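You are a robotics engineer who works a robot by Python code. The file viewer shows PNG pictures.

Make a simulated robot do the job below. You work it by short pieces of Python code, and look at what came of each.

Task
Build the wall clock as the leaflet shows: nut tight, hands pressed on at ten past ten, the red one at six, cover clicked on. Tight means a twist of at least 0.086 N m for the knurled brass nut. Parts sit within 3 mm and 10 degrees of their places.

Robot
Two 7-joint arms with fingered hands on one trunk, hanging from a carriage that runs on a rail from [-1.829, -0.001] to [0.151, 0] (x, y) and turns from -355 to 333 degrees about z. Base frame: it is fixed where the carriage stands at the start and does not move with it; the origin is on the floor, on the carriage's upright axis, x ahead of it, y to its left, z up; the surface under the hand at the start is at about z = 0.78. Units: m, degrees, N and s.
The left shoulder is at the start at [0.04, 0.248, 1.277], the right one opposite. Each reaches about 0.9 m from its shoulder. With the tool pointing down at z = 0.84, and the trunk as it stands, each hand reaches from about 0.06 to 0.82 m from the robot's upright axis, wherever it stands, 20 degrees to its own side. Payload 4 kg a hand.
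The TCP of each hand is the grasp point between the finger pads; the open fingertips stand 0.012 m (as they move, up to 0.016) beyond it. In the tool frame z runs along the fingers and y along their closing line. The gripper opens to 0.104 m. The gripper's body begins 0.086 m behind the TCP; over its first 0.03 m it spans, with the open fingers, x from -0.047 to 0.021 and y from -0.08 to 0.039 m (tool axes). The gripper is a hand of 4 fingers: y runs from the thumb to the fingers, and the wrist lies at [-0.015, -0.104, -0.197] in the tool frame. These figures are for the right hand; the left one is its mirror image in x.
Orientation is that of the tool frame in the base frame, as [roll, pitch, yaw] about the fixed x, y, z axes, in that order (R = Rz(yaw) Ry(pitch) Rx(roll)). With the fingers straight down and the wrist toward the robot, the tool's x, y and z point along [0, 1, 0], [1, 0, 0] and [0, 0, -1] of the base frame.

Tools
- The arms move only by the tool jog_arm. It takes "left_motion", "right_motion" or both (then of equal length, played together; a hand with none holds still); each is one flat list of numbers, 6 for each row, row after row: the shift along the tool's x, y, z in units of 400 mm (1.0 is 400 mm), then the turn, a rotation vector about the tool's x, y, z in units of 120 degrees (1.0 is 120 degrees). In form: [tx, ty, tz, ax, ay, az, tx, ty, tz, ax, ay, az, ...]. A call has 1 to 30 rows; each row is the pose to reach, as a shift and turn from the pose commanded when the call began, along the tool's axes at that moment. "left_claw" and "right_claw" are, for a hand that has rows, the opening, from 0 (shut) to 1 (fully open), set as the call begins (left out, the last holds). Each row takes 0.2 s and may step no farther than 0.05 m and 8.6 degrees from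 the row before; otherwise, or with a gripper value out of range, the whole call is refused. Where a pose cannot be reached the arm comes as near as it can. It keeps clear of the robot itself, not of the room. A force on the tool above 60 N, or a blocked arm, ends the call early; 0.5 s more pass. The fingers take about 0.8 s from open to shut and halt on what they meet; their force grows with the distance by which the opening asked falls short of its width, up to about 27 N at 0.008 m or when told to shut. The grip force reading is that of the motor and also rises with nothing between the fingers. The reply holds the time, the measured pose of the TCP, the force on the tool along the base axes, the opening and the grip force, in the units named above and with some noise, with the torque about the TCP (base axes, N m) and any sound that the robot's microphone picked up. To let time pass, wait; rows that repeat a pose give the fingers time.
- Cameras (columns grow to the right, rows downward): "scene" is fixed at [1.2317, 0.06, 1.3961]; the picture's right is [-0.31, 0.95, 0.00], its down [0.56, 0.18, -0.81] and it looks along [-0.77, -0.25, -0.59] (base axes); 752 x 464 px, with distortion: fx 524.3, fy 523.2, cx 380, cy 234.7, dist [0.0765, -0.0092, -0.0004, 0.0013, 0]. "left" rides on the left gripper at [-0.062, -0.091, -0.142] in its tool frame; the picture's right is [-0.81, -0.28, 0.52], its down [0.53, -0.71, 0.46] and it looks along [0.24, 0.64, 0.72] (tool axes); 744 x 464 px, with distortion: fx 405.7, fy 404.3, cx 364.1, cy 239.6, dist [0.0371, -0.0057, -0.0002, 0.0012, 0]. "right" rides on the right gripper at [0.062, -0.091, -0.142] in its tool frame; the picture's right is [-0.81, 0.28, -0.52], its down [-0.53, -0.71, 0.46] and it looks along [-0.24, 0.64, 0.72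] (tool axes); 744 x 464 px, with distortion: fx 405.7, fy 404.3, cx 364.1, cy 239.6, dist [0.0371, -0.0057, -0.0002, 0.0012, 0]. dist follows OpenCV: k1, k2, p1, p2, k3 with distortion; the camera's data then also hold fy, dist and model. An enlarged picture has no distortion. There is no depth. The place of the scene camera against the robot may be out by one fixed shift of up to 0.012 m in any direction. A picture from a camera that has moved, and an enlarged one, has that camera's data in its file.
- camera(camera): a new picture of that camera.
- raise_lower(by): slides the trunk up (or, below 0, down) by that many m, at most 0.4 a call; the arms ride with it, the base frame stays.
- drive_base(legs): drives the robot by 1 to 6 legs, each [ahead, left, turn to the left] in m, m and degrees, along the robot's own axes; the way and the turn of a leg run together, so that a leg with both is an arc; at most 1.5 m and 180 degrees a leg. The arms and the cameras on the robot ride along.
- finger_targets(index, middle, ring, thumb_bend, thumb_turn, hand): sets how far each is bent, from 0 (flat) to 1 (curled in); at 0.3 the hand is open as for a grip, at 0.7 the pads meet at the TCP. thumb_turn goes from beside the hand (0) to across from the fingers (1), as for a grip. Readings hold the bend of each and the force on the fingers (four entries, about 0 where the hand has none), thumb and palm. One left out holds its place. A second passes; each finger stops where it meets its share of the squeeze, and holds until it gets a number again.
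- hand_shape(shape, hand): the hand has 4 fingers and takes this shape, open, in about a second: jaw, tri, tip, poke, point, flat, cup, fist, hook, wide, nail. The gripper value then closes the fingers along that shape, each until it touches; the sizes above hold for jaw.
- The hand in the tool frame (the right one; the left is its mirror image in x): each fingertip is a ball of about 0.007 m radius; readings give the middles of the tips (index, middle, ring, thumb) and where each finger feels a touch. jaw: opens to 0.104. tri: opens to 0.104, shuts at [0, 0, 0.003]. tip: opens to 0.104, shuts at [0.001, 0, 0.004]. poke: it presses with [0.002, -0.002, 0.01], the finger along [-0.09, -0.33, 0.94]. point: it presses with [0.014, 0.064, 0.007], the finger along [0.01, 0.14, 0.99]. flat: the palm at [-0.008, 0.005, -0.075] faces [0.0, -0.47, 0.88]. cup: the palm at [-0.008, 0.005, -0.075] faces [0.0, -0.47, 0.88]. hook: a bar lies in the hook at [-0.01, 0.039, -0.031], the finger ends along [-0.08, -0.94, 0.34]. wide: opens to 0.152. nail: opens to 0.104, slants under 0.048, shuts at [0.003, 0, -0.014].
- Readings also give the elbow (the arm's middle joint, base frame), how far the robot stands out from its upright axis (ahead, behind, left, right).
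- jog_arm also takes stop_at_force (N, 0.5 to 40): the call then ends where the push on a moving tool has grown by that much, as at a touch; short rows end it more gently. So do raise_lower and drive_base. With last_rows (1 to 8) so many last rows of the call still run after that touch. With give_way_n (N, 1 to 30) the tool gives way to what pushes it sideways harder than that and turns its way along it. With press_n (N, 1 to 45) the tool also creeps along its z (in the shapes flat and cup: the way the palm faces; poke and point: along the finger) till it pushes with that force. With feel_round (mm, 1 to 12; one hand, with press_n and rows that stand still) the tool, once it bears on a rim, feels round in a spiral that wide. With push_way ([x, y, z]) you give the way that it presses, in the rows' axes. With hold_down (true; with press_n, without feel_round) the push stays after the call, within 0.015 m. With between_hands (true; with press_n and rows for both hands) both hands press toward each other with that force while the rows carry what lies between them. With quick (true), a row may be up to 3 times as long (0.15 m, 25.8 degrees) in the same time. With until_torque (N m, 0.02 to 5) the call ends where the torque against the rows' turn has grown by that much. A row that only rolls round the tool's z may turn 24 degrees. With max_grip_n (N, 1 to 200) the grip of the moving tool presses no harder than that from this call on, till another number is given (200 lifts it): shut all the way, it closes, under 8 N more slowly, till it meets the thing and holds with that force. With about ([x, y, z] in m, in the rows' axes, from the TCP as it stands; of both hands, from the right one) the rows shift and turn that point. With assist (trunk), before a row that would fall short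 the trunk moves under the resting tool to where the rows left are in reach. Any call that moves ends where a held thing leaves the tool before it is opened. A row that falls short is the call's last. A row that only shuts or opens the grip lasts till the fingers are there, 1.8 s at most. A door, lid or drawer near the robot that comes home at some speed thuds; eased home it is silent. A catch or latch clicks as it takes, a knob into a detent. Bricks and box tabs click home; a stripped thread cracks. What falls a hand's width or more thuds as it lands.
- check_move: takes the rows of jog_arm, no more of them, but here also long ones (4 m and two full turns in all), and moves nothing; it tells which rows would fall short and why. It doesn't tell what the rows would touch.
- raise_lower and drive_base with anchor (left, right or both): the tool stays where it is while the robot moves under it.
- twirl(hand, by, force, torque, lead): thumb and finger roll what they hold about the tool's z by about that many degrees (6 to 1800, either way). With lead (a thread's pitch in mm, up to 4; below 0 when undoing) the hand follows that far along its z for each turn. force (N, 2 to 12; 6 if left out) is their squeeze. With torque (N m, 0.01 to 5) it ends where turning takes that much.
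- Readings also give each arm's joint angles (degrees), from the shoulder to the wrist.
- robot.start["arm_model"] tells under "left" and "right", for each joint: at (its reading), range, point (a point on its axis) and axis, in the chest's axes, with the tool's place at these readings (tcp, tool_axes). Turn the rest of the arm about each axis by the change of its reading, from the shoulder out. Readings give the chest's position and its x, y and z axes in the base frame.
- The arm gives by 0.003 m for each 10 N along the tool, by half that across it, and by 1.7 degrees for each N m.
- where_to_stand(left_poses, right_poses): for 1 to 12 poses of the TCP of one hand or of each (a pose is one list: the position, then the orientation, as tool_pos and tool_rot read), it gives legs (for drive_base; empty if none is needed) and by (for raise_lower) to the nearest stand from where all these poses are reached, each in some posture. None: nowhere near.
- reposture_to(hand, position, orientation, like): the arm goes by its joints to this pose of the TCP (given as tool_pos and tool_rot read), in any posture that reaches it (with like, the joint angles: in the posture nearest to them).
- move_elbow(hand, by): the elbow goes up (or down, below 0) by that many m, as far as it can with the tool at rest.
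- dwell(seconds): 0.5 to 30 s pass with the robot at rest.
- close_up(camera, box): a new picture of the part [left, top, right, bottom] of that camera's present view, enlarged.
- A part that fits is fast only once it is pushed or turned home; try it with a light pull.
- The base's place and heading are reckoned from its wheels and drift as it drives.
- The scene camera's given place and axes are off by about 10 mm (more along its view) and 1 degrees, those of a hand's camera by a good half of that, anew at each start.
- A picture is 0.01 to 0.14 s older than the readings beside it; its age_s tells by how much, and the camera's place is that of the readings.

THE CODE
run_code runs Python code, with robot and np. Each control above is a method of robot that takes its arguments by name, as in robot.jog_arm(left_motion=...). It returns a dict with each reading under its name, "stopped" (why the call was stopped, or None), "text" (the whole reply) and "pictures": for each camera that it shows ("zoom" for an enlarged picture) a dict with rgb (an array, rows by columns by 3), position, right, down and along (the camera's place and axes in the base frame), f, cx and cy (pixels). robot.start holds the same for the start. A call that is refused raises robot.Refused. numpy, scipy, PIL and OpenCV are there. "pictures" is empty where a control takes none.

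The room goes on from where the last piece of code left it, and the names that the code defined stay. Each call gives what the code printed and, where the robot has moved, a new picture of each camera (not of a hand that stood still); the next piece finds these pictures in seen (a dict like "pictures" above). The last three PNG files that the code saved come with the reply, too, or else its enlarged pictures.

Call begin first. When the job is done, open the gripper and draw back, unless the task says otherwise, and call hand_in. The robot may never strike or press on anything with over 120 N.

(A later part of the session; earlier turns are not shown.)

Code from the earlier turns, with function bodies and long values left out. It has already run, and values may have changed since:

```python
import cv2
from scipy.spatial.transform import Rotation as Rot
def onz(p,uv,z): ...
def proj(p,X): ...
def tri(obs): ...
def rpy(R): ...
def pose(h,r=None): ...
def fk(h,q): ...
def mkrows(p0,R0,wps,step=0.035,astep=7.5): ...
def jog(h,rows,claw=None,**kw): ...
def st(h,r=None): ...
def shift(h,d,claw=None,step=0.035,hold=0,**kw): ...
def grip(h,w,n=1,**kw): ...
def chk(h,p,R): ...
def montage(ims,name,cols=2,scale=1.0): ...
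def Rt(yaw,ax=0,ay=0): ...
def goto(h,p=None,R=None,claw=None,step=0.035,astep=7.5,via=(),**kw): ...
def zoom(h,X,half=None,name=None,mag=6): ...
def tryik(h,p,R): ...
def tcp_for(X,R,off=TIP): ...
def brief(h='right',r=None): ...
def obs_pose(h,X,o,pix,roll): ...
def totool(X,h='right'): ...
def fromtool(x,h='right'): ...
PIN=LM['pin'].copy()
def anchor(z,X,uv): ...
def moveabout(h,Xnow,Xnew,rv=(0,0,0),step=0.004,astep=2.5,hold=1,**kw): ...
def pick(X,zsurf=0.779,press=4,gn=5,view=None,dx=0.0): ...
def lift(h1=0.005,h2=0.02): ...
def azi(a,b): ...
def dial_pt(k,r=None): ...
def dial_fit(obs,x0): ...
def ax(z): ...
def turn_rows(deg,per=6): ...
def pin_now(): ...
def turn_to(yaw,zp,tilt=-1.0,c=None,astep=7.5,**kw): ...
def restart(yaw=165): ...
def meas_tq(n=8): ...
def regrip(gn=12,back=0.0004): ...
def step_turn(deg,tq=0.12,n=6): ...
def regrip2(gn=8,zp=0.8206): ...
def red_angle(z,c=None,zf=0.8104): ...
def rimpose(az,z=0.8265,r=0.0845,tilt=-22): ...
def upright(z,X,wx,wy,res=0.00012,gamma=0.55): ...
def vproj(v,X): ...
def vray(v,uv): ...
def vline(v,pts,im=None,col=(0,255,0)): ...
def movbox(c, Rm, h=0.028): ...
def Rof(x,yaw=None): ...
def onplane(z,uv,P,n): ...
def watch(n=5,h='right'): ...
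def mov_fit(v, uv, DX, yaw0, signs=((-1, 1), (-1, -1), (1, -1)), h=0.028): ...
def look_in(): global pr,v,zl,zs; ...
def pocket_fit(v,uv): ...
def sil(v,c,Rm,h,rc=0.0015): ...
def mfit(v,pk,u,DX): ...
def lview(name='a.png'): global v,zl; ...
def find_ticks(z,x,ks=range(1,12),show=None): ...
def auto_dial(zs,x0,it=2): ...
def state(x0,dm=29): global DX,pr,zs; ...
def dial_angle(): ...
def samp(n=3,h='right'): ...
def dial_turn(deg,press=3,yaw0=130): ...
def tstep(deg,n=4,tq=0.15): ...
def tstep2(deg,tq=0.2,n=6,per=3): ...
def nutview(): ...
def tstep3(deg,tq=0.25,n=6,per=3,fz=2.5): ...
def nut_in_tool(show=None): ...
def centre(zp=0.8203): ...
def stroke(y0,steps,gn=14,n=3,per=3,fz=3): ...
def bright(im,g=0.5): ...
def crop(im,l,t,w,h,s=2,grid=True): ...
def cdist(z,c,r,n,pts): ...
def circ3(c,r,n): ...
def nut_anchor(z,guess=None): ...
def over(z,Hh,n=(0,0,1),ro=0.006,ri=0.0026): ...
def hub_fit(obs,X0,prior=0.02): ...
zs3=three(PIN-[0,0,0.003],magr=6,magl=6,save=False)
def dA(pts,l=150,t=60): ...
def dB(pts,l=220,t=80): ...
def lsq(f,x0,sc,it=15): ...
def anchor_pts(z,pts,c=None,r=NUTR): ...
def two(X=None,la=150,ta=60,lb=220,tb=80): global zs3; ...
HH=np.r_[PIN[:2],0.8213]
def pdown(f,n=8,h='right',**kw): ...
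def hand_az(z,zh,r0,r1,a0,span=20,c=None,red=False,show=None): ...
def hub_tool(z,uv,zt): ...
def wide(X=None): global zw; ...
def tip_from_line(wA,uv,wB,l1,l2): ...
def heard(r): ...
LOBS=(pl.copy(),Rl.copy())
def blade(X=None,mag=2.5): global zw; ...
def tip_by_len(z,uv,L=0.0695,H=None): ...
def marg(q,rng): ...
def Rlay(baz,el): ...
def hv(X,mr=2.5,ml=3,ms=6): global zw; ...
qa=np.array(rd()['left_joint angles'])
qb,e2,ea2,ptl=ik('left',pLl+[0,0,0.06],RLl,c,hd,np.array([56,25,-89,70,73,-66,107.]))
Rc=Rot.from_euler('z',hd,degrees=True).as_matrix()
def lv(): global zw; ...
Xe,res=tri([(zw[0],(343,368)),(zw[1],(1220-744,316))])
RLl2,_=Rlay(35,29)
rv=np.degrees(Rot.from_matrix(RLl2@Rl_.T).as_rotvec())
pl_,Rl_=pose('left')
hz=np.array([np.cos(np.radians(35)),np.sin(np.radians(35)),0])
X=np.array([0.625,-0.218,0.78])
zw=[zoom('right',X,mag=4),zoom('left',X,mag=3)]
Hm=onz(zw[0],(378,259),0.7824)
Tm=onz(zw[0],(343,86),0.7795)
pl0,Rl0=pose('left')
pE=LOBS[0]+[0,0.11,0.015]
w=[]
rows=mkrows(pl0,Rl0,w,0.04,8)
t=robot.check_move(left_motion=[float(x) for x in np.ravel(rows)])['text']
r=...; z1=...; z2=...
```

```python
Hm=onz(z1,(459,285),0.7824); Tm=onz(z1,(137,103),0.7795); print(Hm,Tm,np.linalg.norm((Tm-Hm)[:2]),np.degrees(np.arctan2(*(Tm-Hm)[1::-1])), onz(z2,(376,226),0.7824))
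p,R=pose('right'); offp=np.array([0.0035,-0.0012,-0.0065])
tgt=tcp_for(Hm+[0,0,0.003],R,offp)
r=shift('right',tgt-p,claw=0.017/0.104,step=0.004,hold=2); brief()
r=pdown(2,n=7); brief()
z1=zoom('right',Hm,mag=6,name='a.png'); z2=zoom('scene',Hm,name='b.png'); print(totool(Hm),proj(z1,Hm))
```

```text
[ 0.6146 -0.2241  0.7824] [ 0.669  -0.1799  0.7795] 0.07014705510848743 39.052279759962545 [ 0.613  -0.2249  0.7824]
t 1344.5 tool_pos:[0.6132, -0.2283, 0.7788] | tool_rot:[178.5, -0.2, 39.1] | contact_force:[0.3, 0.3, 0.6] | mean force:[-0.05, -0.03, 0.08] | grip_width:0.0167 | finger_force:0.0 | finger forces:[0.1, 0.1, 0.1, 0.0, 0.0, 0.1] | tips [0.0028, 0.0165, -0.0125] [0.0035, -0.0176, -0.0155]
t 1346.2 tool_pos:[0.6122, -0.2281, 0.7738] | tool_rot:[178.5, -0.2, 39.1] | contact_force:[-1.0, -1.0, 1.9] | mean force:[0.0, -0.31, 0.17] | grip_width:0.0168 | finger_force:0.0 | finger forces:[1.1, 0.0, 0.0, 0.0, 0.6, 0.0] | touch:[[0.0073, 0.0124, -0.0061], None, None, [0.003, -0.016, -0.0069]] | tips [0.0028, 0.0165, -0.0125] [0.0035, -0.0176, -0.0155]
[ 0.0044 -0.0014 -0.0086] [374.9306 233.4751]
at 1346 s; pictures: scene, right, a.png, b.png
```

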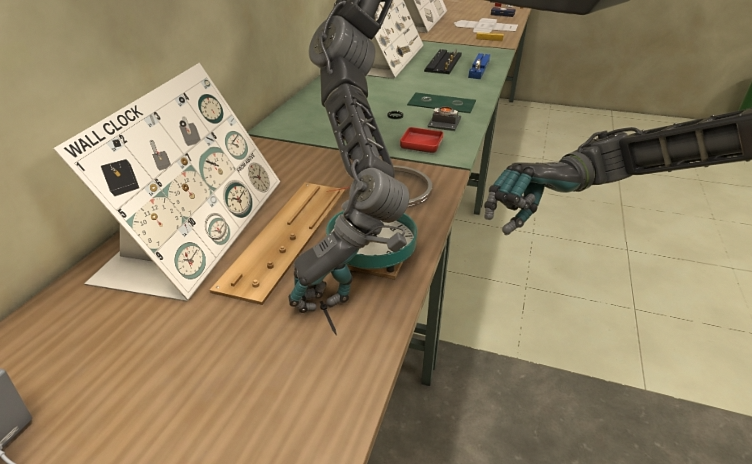

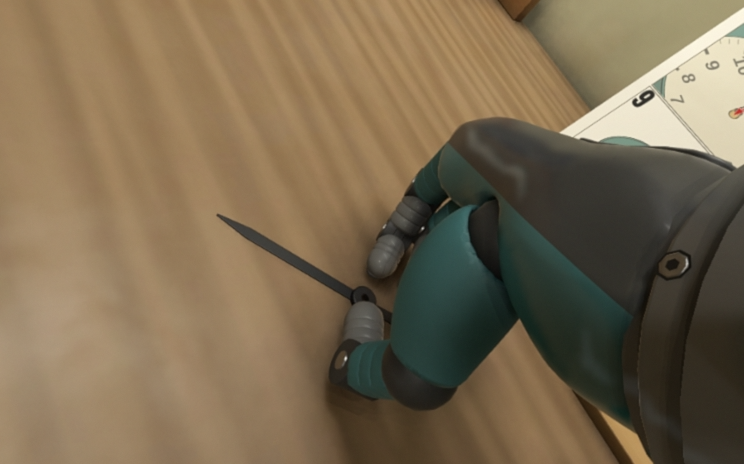

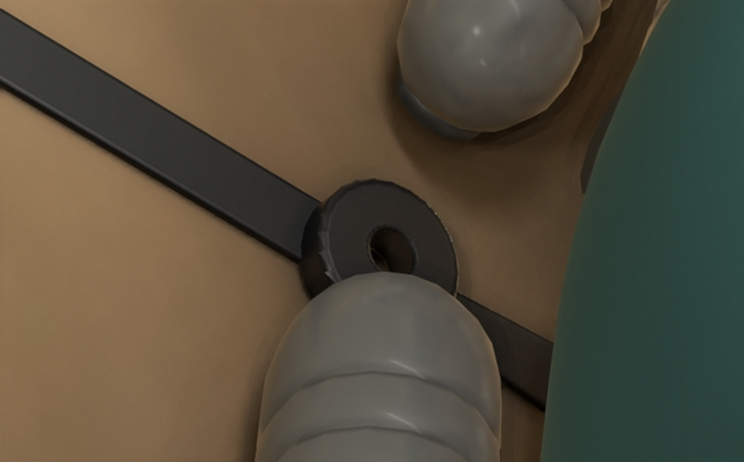

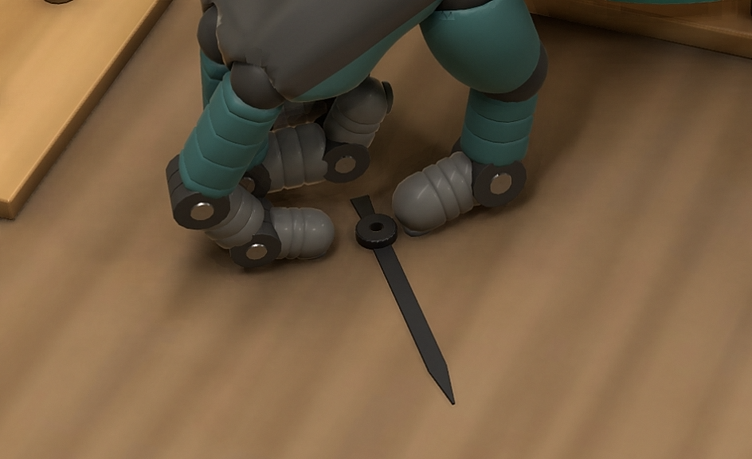

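```python
for zt in (-0.0099,-0.0086,-0.007): print(zt,hub_tool(z1,(393,250),zt))
ht=hub_tool(z1,(393,250),-0.0086); p,R=pose('right')
d=R@np.array([ht[0]-0.004,ht[1]+0.0016,0]); d[2]=0; print(d)
if np.linalg.norm(d)>0.0008:
    shift('right',d+[0,0,0.0015],step=0.001,hold=1); r=pdown(2,n=6); brief()
    z1=zoom('right',Hm,mag=6,name='c.png')
r=pdown(2,n=6,claw=0,max_grip_n=6); brief()
z1=zoom('right',Hm,mag=6,name='a.png'); z2=zoom('scene',Hm,name='b.png')
```

```text
-0.0099 [ 0.0032 -0.0027 -0.0099]
-0.0086 [ 0.0026 -0.0018 -0.0086]
-0.007 [ 0.002  -0.0007 -0.007 ]
[-0.0012 -0.0007  0.    ]
t 1348.5 tool_pos:[0.6118, -0.2293, 0.7733] | tool_rot:[178.5, -0.5, 39.1] | contact_force:[-0.5, -0.7, 2.9] | mean force:[-0.28, 0.06, 1.32] | grip_width:0.0169 | finger_force:0.0 | finger forces:[1.2, 0.0, 0.0, 0.1, 1.3, 0.1] | touch:[[0.0076, 0.0104, -0.0066], None, None, [0.0017, -0.0171, -0.0074]] | tips [0.0026, 0.0166, -0.0143] [0.0035, -0.0176, -0.0155]
t 1350.2 tool_pos:[0.6115, -0.229, 0.7734] | tool_rot:[178.5, -0.5, 39.1] | contact_force:[-0.6, 0.2, 2.3] | mean force:[-0.5, 0.05, 2.55] | grip_width:0.0067 | finger_force:5.9 | finger forces:[4.2, 0.0, 0.1, 0.1, 5.4, 0.0] | touch:[[0.0056, 0.0041, -0.0079], None, None, [0.0066, -0.0079, -0.009]] | tips [0.0037, 0.0091, -0.0132] [0.0031, -0.0127, -0.0152]
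at 1350 s; pictures: scene, right, c.png, a.png, b.png
```

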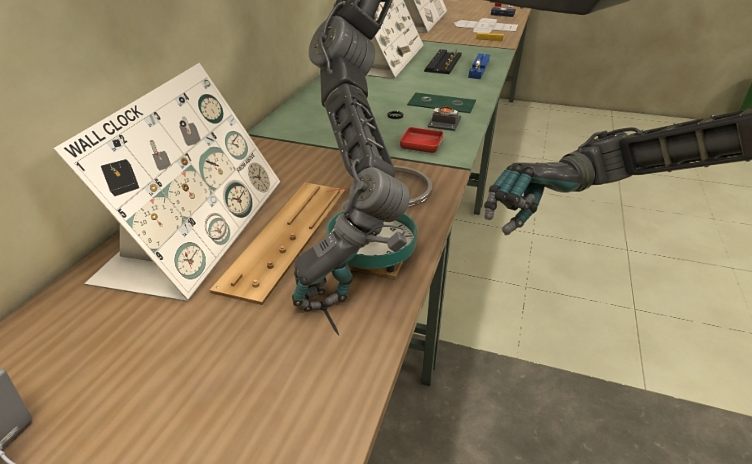

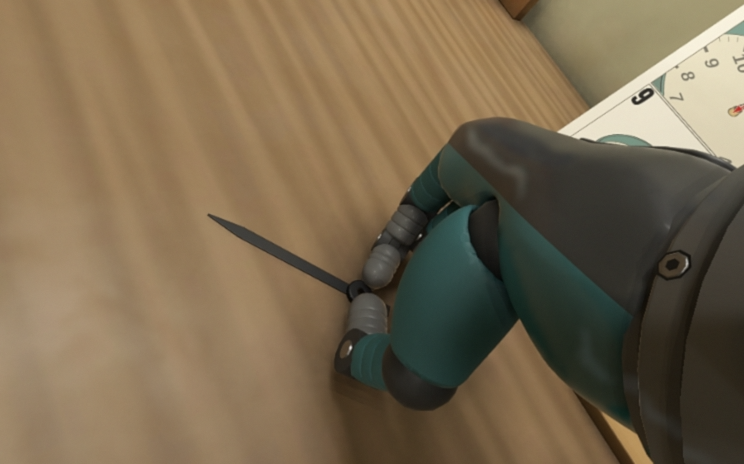

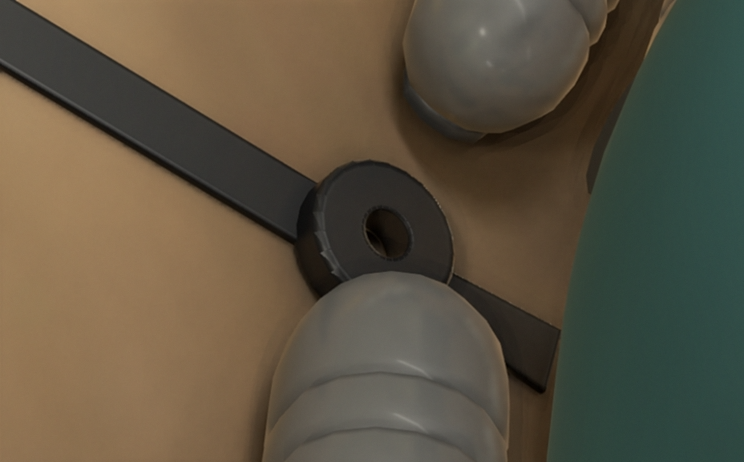

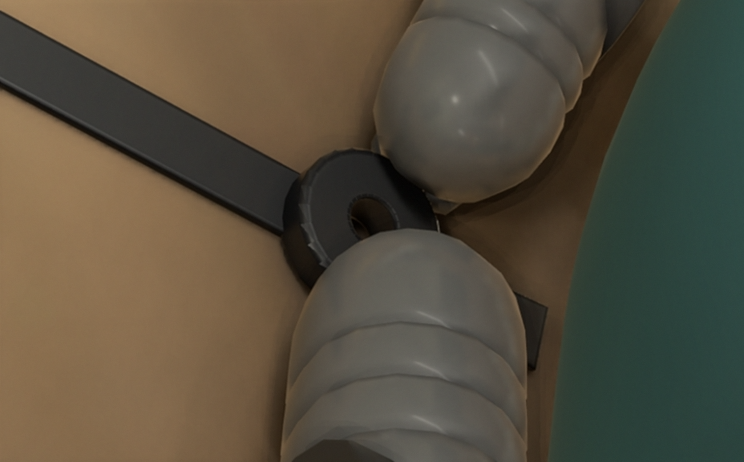

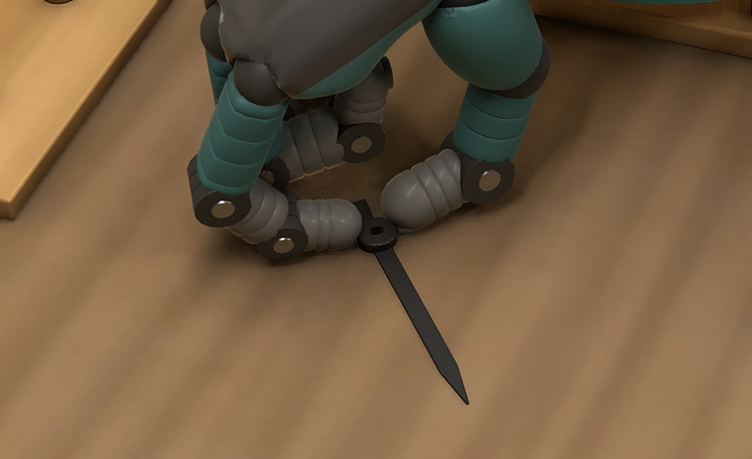

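```python
r=grip('right',0.016,n=3); p,R=pose('right')
shift('right',R[:,0]*0.0022*[1,1,0]+[0,0,0.002],step=0.001,hold=1); r=pdown(2,n=6); brief()
z1=zoom('right',Hm,mag=6,name='c.png')
r=pdown(2,n=6,claw=0,max_grip_n=6); brief()
z1=zoom('right',Hm,mag=6,name='a.png'); z2=zoom('scene',Hm,name='b.png')
```

```text
t 1354.4 tool_pos:[0.6139, -0.2276, 0.7729] | tool_rot:[178.5, -0.4, 39.0] | contact_force:[0.2, -0.1, 1.5] | mean force:[0.08, -0.43, 1.62] | grip_width:0.0161 | finger_force:0.0 | finger forces:[1.4, 0.0, 0.1, 0.0, 1.5, 0.0] | touch:[[0.0069, 0.0116, -0.0069], None, None, [0.0012, -0.0161, -0.0081]] | tips [0.0031, 0.0149, -0.0138] [0.0033, -0.0167, -0.0149]
t 1356.1 tool_pos:[0.6136, -0.2281, 0.773] | tool_rot:[178.5, -0.4, 39.0] | contact_force:[-2.2, 0.3, 3.8] | mean force:[-0.57, 0.08, 2.22] | grip_width:0.0073 | finger_force:5.5 | finger forces:[4.4, 0.0, 0.1, 0.0, 4.5, 0.0] | touch:[[0.0052, 0.0039, -0.0104], None, None, [0.0035, -0.0062, -0.01]] | tips [0.0046, 0.0089, -0.0134] [0.0031, -0.0123, -0.0158]
at 1356 s; pictures: scene, c.png, a.png, b.png
```

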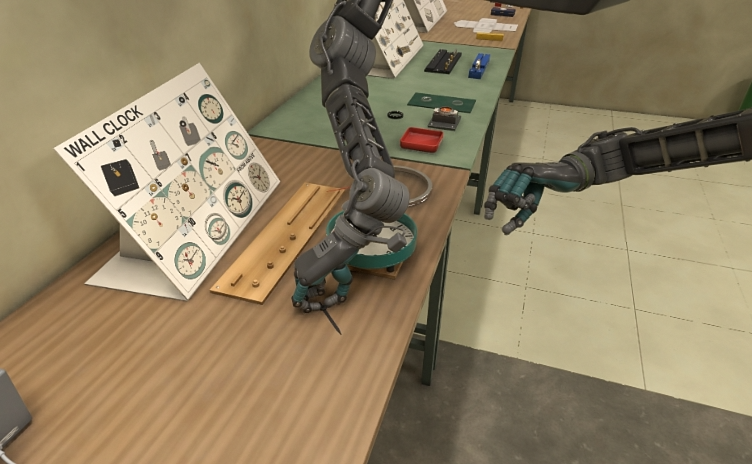

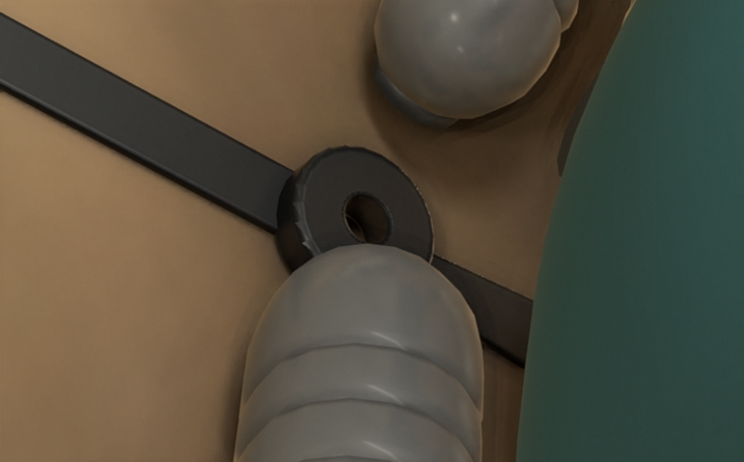

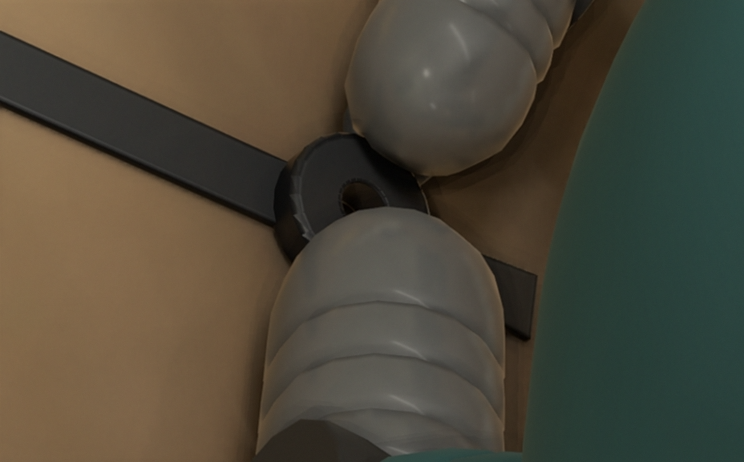

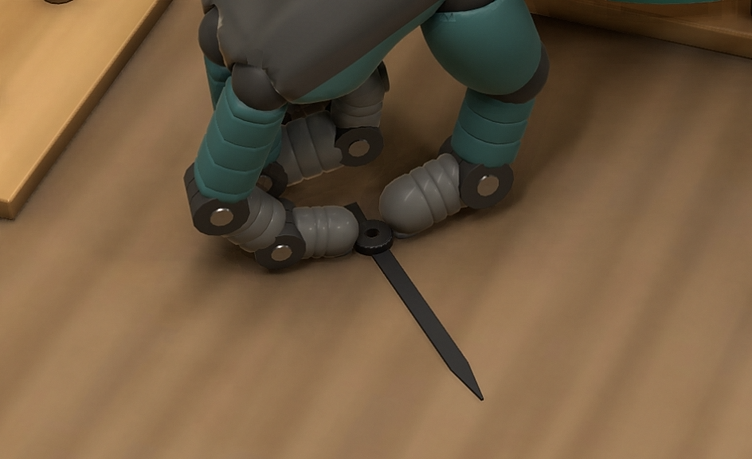

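```python
ok=lift()
z1=zoom('right',fromtool((0.03,0,-0.007)),mag=2.5,name='a.png'); z2=zoom('scene',fromtool((0.02,0,-0.007)),name='b.png'); z3=zoom('left',fromtool((0.02,0,-0.007)),name='c.png')
```

```text
t 1359.1 tool_pos:[0.6151, -0.2277, 0.7976] | tool_rot:[178.4, -0.4, 39.2] | contact_force:[0.3, -0.6, 0.0] | grip_width:0.005 | finger_force:5.6 | finger forces:[5.1, 0.0, 0.0, 0.0, 5.2, 0.1] | touch:[[0.0054, 0.0039, -0.0071], None, None, [0.0043, -0.0066, -0.0082]] | tips [0.0043, 0.009, -0.0127] [0.0023, -0.0124, -0.0148]
at 1359 s; pictures: scene, right, a.png, b.png, c.png
```

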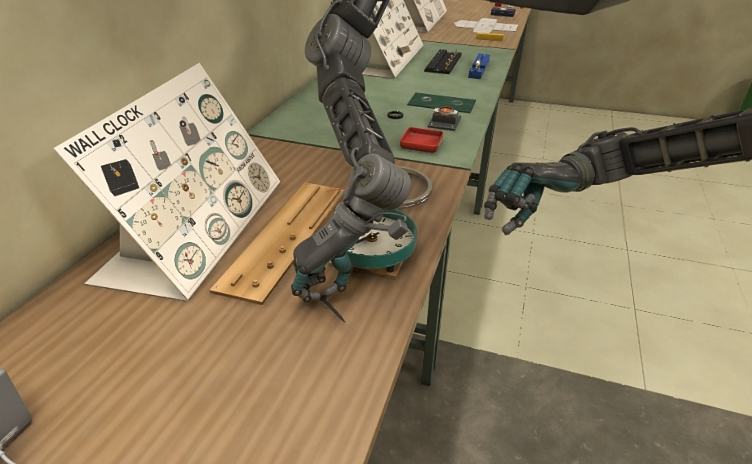

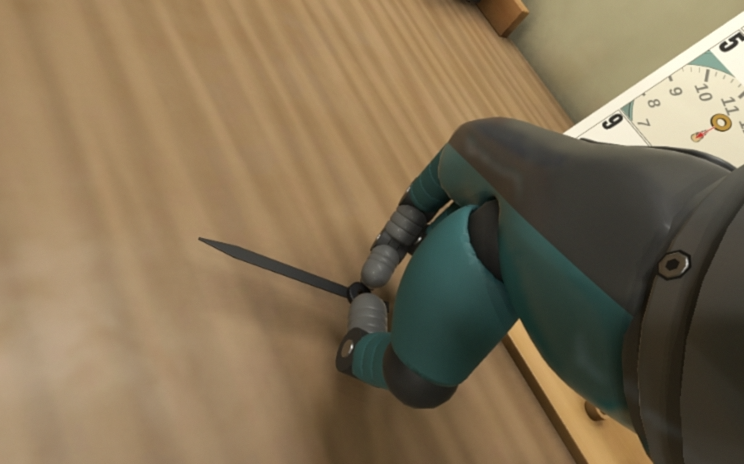

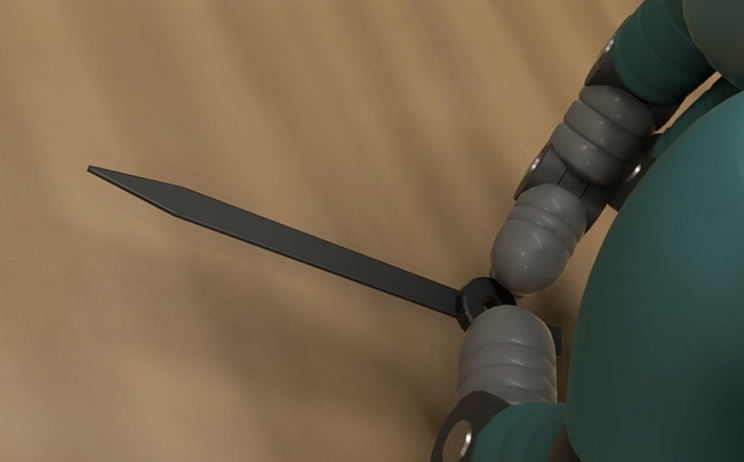

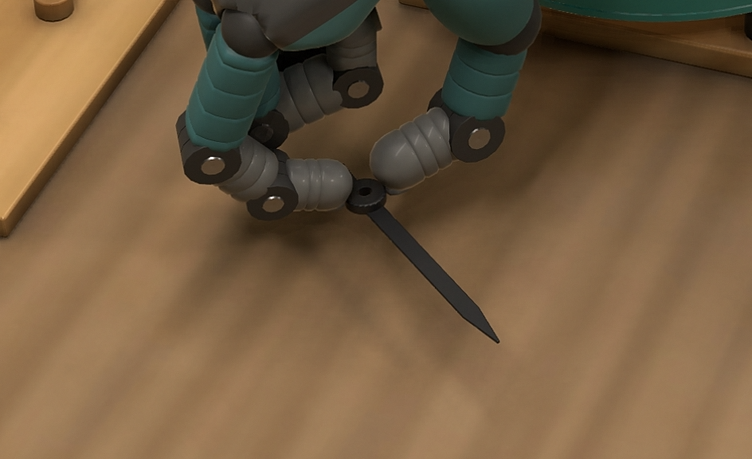

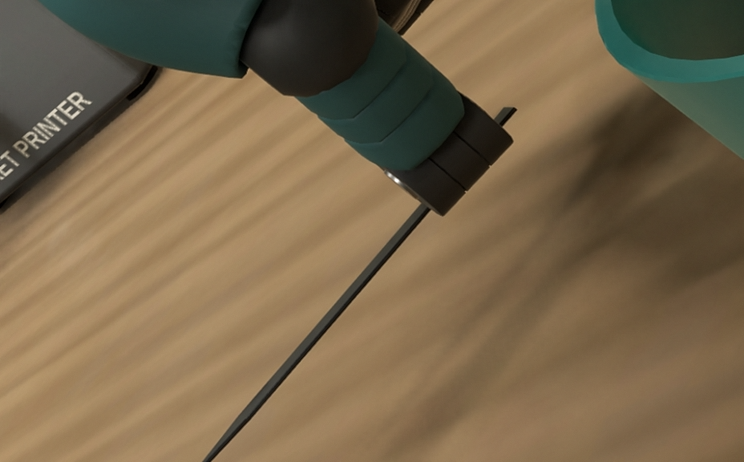

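```python
Xt,r1=tri([(z1,(89,169)),(z2,(498,342))]); Xh,r2=tri([(z1,(490,303)),(z2,(366,190))])
print(totool(Xt),r1,totool(Xh),r2)
v=totool(Xt)-totool(Xh); print('az',np.degrees(np.arctan2(v[1],v[0])),'droop',np.degrees(np.arcsin((v[2]-0.003)/np.linalg.norm(v))),np.linalg.norm(v))
HM=np.array([0.005,-0.0015,-0.0085])
r=shift('right',(0,0,0.055),step=0.012)
p0,R0=pose('right'); H0=fromtool(HM); H1=np.r_[PIN[:2],0.86]
w=[]
for s in np.linspace(0,1,25)[1:]:
    Ri=Rt(39+(195-39)*s,-1.5,0); w.append((tcp_for(H0+(H1-H0)*min(1,s*1.6),Ri,HM),Ri))
rows=mkrows(p0,R0,w,0.03,8); print(len(rows))
t=robot.check_move(right_motion=[float(x) for x in np.ravel(rows)])['text']; print(t)
if t.startswith('every'):
    r=jog('right',rows); brief(); st('right')
```

```text
[ 0.073  -0.0175 -0.0076] [7.48616019720389e-05, 7.486160197205059e-05] [ 0.0062 -0.0018 -0.0102] [0.0001146068765476569, 0.00011460687654745626]
az -13.21093745605225 droop -0.29242431940007996 0.06865669824757957
24
every row is in reach
right fingertips at the last pose, as now bent (base frame): [[0.441, -0.184, 0.865], [0.456, -0.194, 0.909], [0.473, -0.19, 0.916], [0.449, -0.204, 0.866]]
t 1365.9 tool_pos:[0.4469, -0.1909, 0.8525] | tool_rot:[178.3, 0.0, -165.0] | contact_force:[-0.1, 0.0, -0.4] | grip_width:0.0047 | finger_force:6.3 | finger forces:[5.1, 0.0, 0.1, 0.1, 5.5, 0.0] | touch:[[0.0071, 0.0037, -0.0074], None, None, [0.0052, -0.0072, -0.0078]] | tips [0.0043, 0.009, -0.0127] [0.0032, -0.0113, -0.0149]
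right t 1365.9 pos [0.4469, -0.1909, 0.8525] rot [178.3, 0.0, -165.0] F [-0.1, 0.0, -0.4] w 0.0047 gf 6.3 ff [5.1, 0.0, 0.1, 0.1, 5.5, 0.0] q [70.9, 24.8, -113.6, 88.0, 117.9, -49.6, -91.0]
at 1366 s; pictures: scene, right
```

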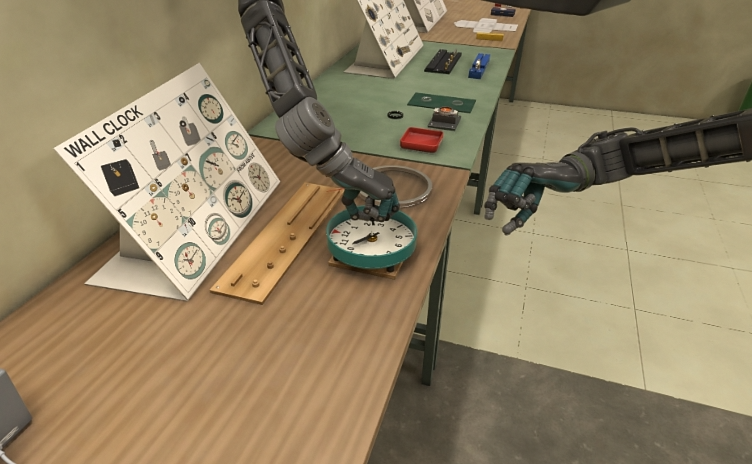

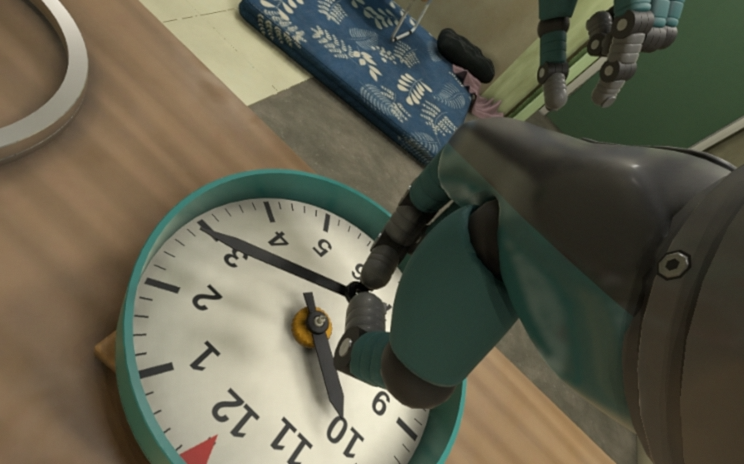

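```python
p,R=pose('right')
r=shift('right',np.r_[PIN[:2],0.839]-fromtool(HM),step=0.005,hold=1); brief()
for roll in (30,60):
    for o in [(0.23,-0.09,0.93),(0.24,-0.05,0.93)]:
        pL,RL=obs_pose('left',PIN,o,(600,150),roll); print(o,roll,pL,rpy(RL)); tryik('left',pL,RL)
def rs(X=None):
    global zs3,zw
    X=PIN+[0,0,0.003] if X is None else X
    zs3=[zoom('right',X,mag=6),None,zoom('scene',X,mag=6)]
    zw=[zoom('right',PIN+[-0.025,-0.014,0],mag=2.5)]
    montage([crop(bright(zs3[0]['rgb'],0.55),190,60,370,340),cv2.resize(crop(bright(zs3[2]['rgb'],0.6),285,150,185,170),(740,680))],'a.png')
    montage([zw[0]['rgb'],zs3[2]['rgb']],'c.png')
rs()
```

```text
t 1367.2 tool_pos:[0.4465, -0.1932, 0.8286] | tool_rot:[178.3, -0.1, -165.0] | contact_force:[-0.1, 0.3, 0.4] | grip_width:0.0047 | finger_force:5.7 | finger forces:[5.2, 0.1, 0.1, 0.1, 5.5, 0.0] | touch:[[0.0066, 0.0038, -0.0061], None, None, [0.0054, -0.0065, -0.0074]] | tips [0.0043, 0.009, -0.0127] [0.0032, -0.0113, -0.0149]
(0.23, -0.09, 0.93) 30 [ 0.3894 -0.0467  0.8648] [147.2562  -3.8435  81.1924]
left [  -2.   26.  -87.  110.  -67. -106.   99.] 0.0 0.0 elbow [0.3539 0.3    1.0427] wrist [ 0.1984 -0.0093  0.9749]
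(0.24, -0.05, 0.93) 30 [ 0.4052 -0.0337  0.867 ] [146.2928  -3.5395  71.9367]
left [  1.  35. -90. 115. -67. -99. 100.] 0.0 0.0 elbow [0.3899 0.3317 1.0638] wrist [0.2212 0.0352 0.9738]
(0.23, -0.09, 0.93) 60 [ 0.4052 -0.0644  0.9166] [141.08   -30.7736  71.0996]
left [   3.   24.  -90.  113.  -74. -107.   64.] 0.0 0.0 elbow [0.3703 0.2786 1.0392] wrist [ 0.2008 -0.0283  0.9997]
(0.24, -0.05, 0.93) 60 [ 0.4172 -0.0532  0.9191] [139.9179 -30.6381  62.3752]
left [   6.   33.  -93.  118.  -74. -100.   66.] 0.0 0.0 elbow [0.4021 0.3125 1.0592] wrist [0.2202 0.0163 0.9988]
at 1367 s; pictures: scene, right, a.png, c.png
```

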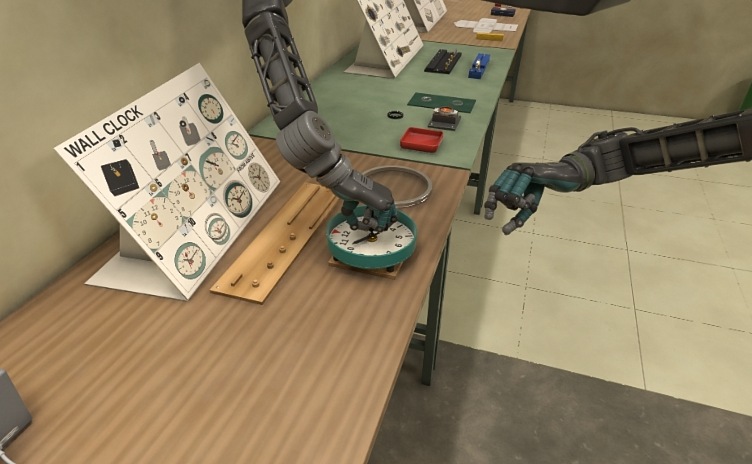

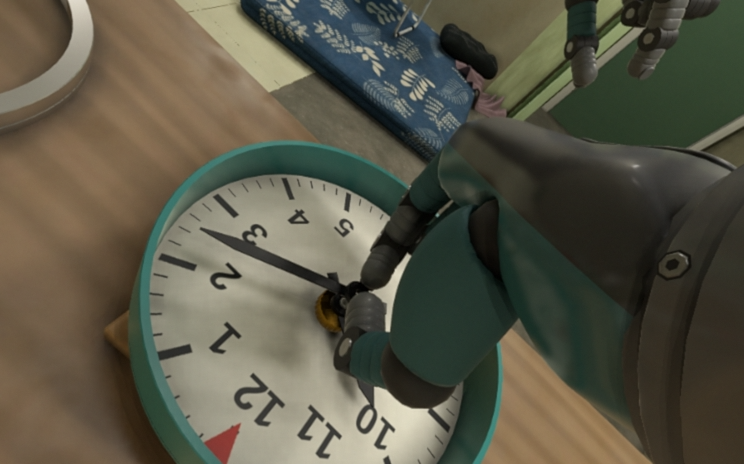

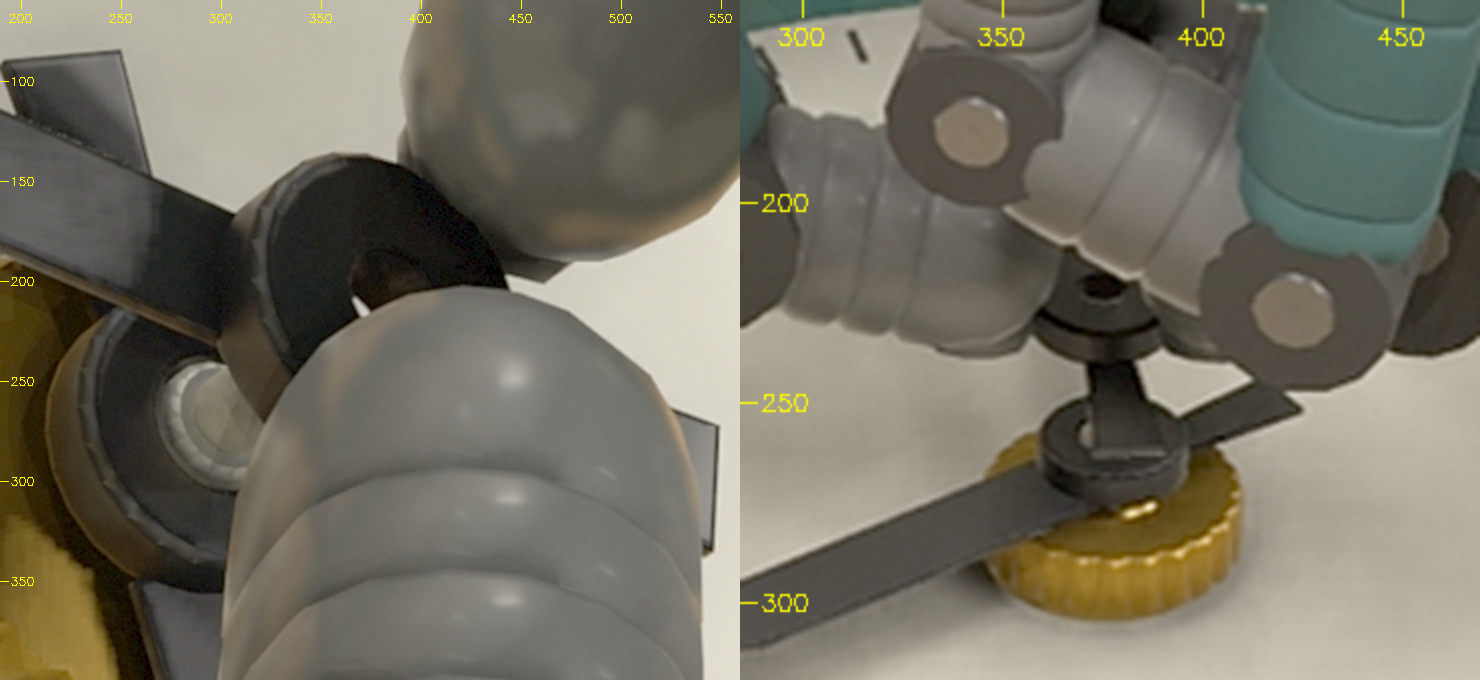

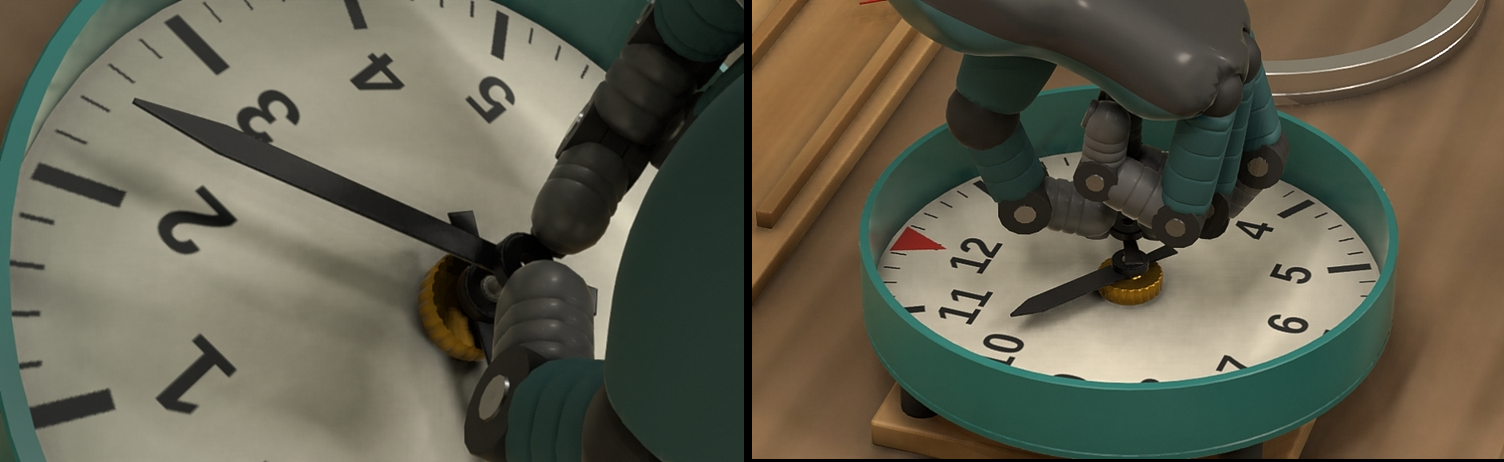

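```python
pL,RL=obs_pose('left',PIN,(0.235,-0.10,0.915),(600,150),35); print(pL,rpy(RL)); chk('left',pL,RL)
goto('left',pL,RL,step=0.025,astep=6); st('left')
two(); wide()
```

```text
[ 0.3988 -0.054   0.8641] [143.5694  -7.5863  81.3938]
every row is in reach
left fingertips at the last pose, as now bent (base frame): [[0.42, -0.059, 0.874], [0.37, -0.047, 0.901], [0.365, -0.03, 0.908], [0.384, -0.05, 0.849]]
left t 1369.3 pos [0.401, -0.0535, 0.8635] rot [143.6, -7.9, 81.8] F [0.7, -0.1, -0.6] w 0.0323 gf 0.0 ff [0.0, 0.1, 0.0, 0.1, 0.0, 0.0] q [-5.2, 23.0, -81.7, 106.1, -73.0, -103.5, 93.8]
at 1369 s; pictures: scene, left, a.png, b.png, c.png
```

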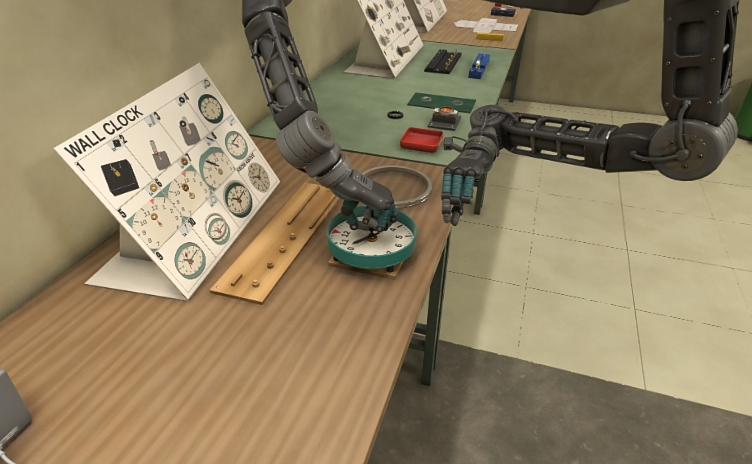

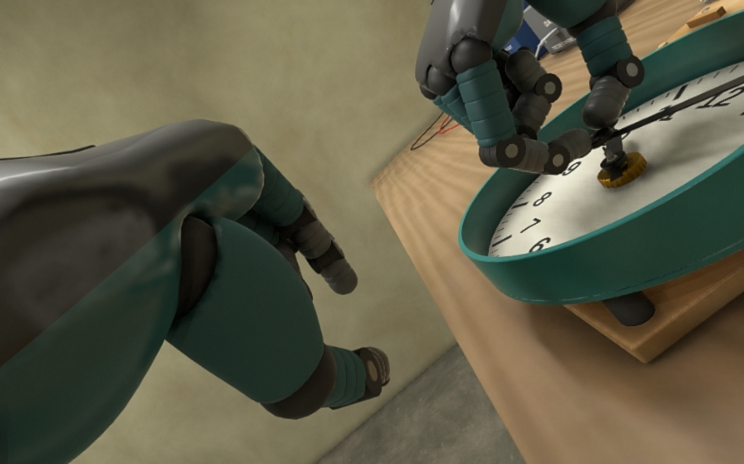

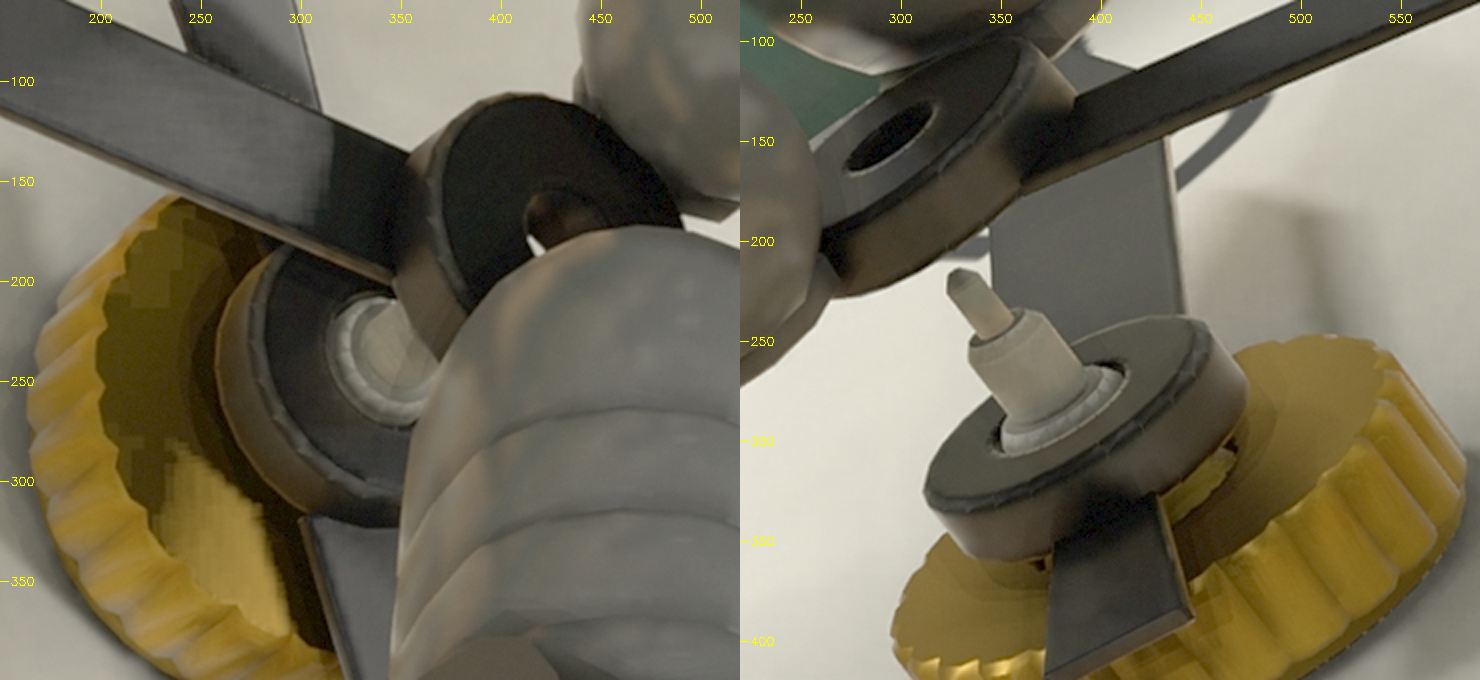

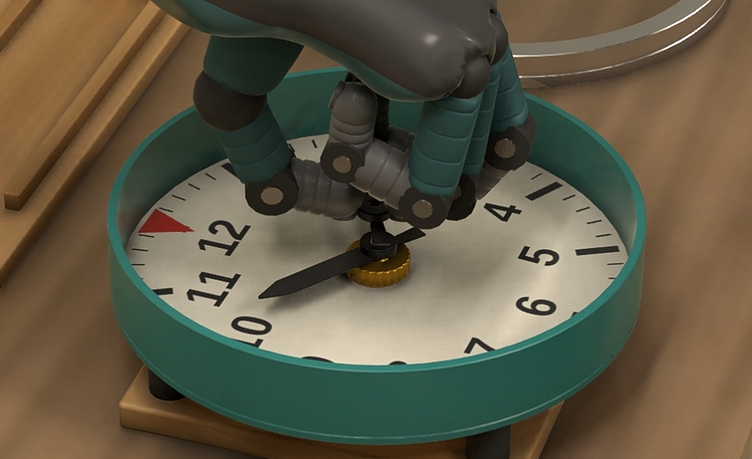

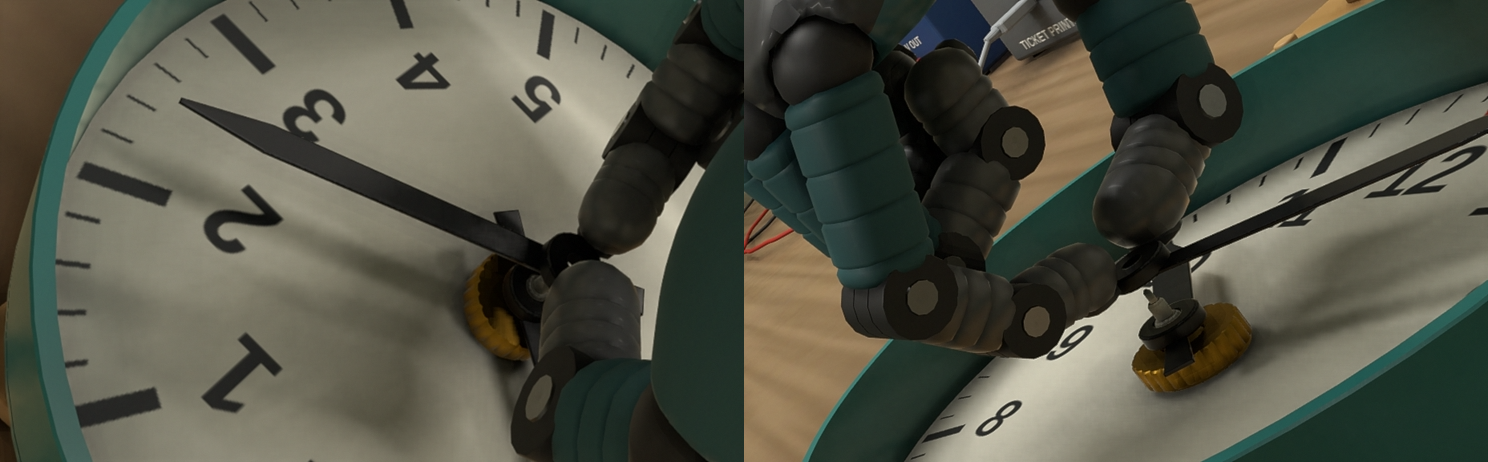

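```python
zL=anchor(zs3[1],PIN,dB([(958,272)])[0])
print('HH in left',proj(zL,HH),dB([(1058,409)]))
# hour hub top outer edge (chamfer middle)
hL=dB([(927,490),(945,512),(990,513),(1050,497),(1120,457),(1180,398),(1212,345),(1195,318),(1140,320),(960,440)])
x,res=lsq(lambda p:cdist(zL,HH+[p[0],p[1],0],p[2],[0,0,1],hL),[0,0,0.0057],[0.001]*3); print('hour hub',x,np.round(res,1)); rH=x[2]
hR=dA([(300,252),(268,295),(258,350),(272,410),(310,465),(365,497),(395,500)])
zR=anchor_pts(zs3[0],hR,c=HH,r=rH)
print('hole check',cdist(zR,HH,0.0028,[0,0,1],dA([(328,335),(345,390),(400,427),(372,293)])))
mL=dB([(1015,37),(1032,55),(1027,90),(1000,130),(960,170),(915,203),(870,225),(835,232),(980,43),(935,65),(890,92),(850,125)])
mR=dA([(530,93),(490,100),(455,135),(437,185),(440,235),(462,290),(580,108),(630,150),(675,205)])
def f(p): 
    n=[p[3],p[4],1]; return np.r_[cdist(zL,p[:3],p[5],n,mL),cdist(zR,p[:3],p[5],n,mR)]
x,res=lsq(f,[PIN[0],PIN[1],0.838,0,0,0.0053],[0.001]*3+[0.1,0.1,0.001]); print(x,np.round(res,1))
Hh=x[:3]; nh=np.array([x[3],x[4],1]); nh/=np.linalg.norm(nh); print('offset',Hh-PIN,'normal',nh,'tilt',np.degrees(np.arccos(nh[2])),'tool',totool(Hh))
a=over(zR,Hh,nh,x[5],0.002); b=over(zL,Hh,nh,x[5],0.002)
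montage([crop(a,150,60,370,340),crop(b,220,80,370,340)],'a.png')
Xt=tip_from_line(zw[0],(181,101),zw[1],(1170-744,254),(1440-744,143)); print(Xt,np.linalg.norm(Xt-Hh)); v=Xt-(Hh-0.003*nh); print('az',np.degrees(np.arctan2(v[1],v[0])),'el',np.degrees(np.arcsin(v[2]/np.linalg.norm(v))))
```

```text
HH in left [382.9989 285.8548] [(378.75, 284.25)]
hour hub [-0.0006  0.0003  0.006 ] [ 0.2 -1.3  0.2  2.7  2.4 -1.3 -2.   0.6  2.7 -1.2]
anchor mm [-0.43  1.14] res [-2.9 -1.1  0.9  2.1  2.1 -0.8 -4.3]
hole check [ 3.0847 -0.9938 -2.7057  2.7738]
[ 0.442  -0.1959  0.8352 -0.0101  0.0728  0.0058] [ 3.2  1.5  2.4  2.9  3.1  2.4  0.  -4.3  1.5 -0.5 -0.8 -2.2  2.2  0.9
 -3.5 -3.5 -2.6 -1.4  1.5 -1.5  0.5]
offset [-0.0002 -0.0009  0.006 ] normal [-0.01    0.0726  0.9973] tilt 4.205723398513324 tool [ 0.0055 -0.0013 -0.0064]
[ 0.3782 -0.2259  0.8367] 0.07045301942597942
az -155.00124778407348 el 3.587346335374546
at 1369 s; pictures: a.png
```

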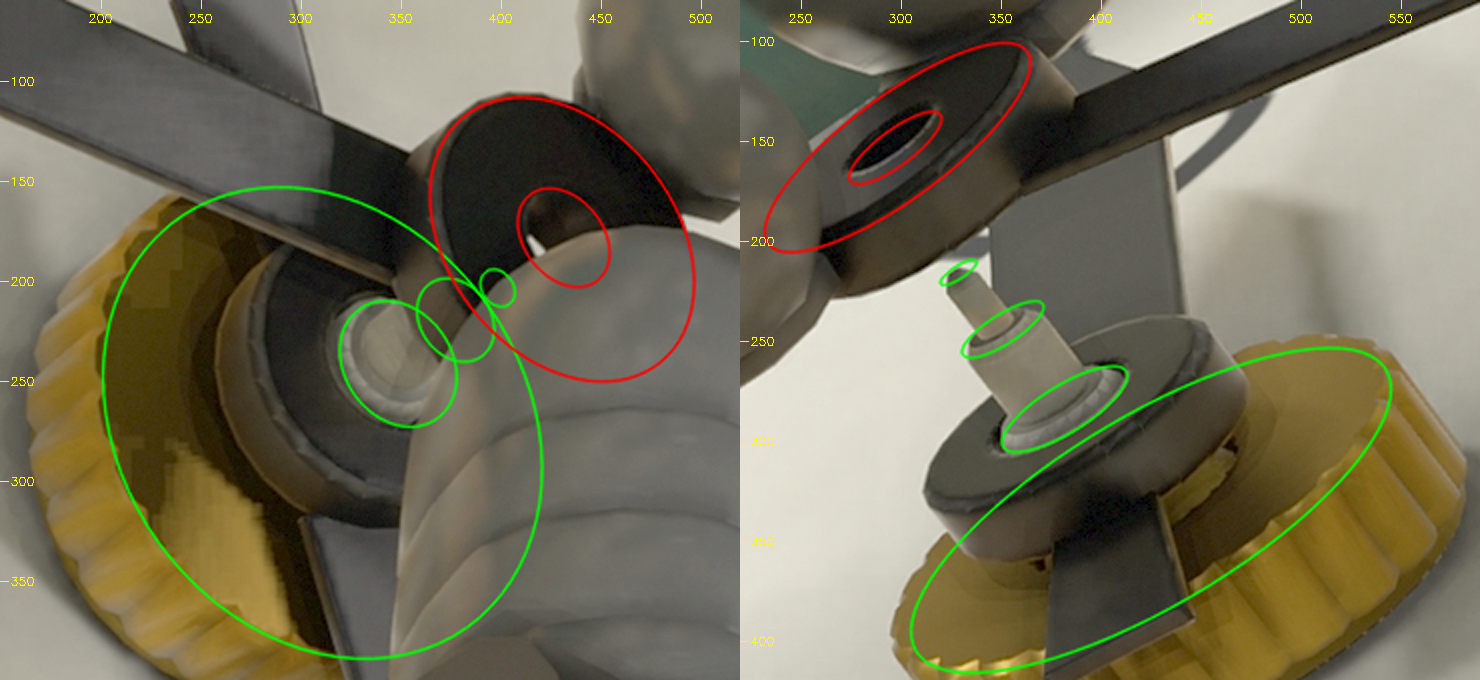

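```python
HM=totool(Hh)
print(dial_angle())
r=moveabout('right',Hh,np.r_[PIN[:2],0.8355],(5.5,-0.8,3.3),step=0.002,astep=1.5,hold=2); brief(); print(fromtool(HM)-PIN)
def wide2():
    global zw
    zw=[zoom('right',PIN+[-0.03,-0.017,0],mag=2.5),zoom('left',PIN+[-0.035,-0.02,0],mag=2)]; montage([zw[0]['rgb'],zw[1]['rgb']],'c.png')
two(); wide2()
```

```text
(np.float64(-92.6), np.float64(-92.9), 309)
t 1370.7 tool_pos:[0.448, -0.1913, 0.8289] | tool_rot:[173.6, 2.1, -161.8] | contact_force:[0.3, 0.3, 0.4] | mean force:[0.3, 0.13, -0.64] | grip_width:0.0047 | finger_force:6.0 | finger forces:[4.8, 0.1, 0.0, 0.1, 5.1, 0.1] | touch:[[0.0068, 0.003, -0.008], None, None, [0.0049, -0.0063, -0.008]] | tips [0.004, 0.008, -0.0128] [0.0032, -0.0113, -0.0149]
[0.001  0.     0.0057]
at 1371 s; pictures: scene, right, a.png, b.png, c.png
```

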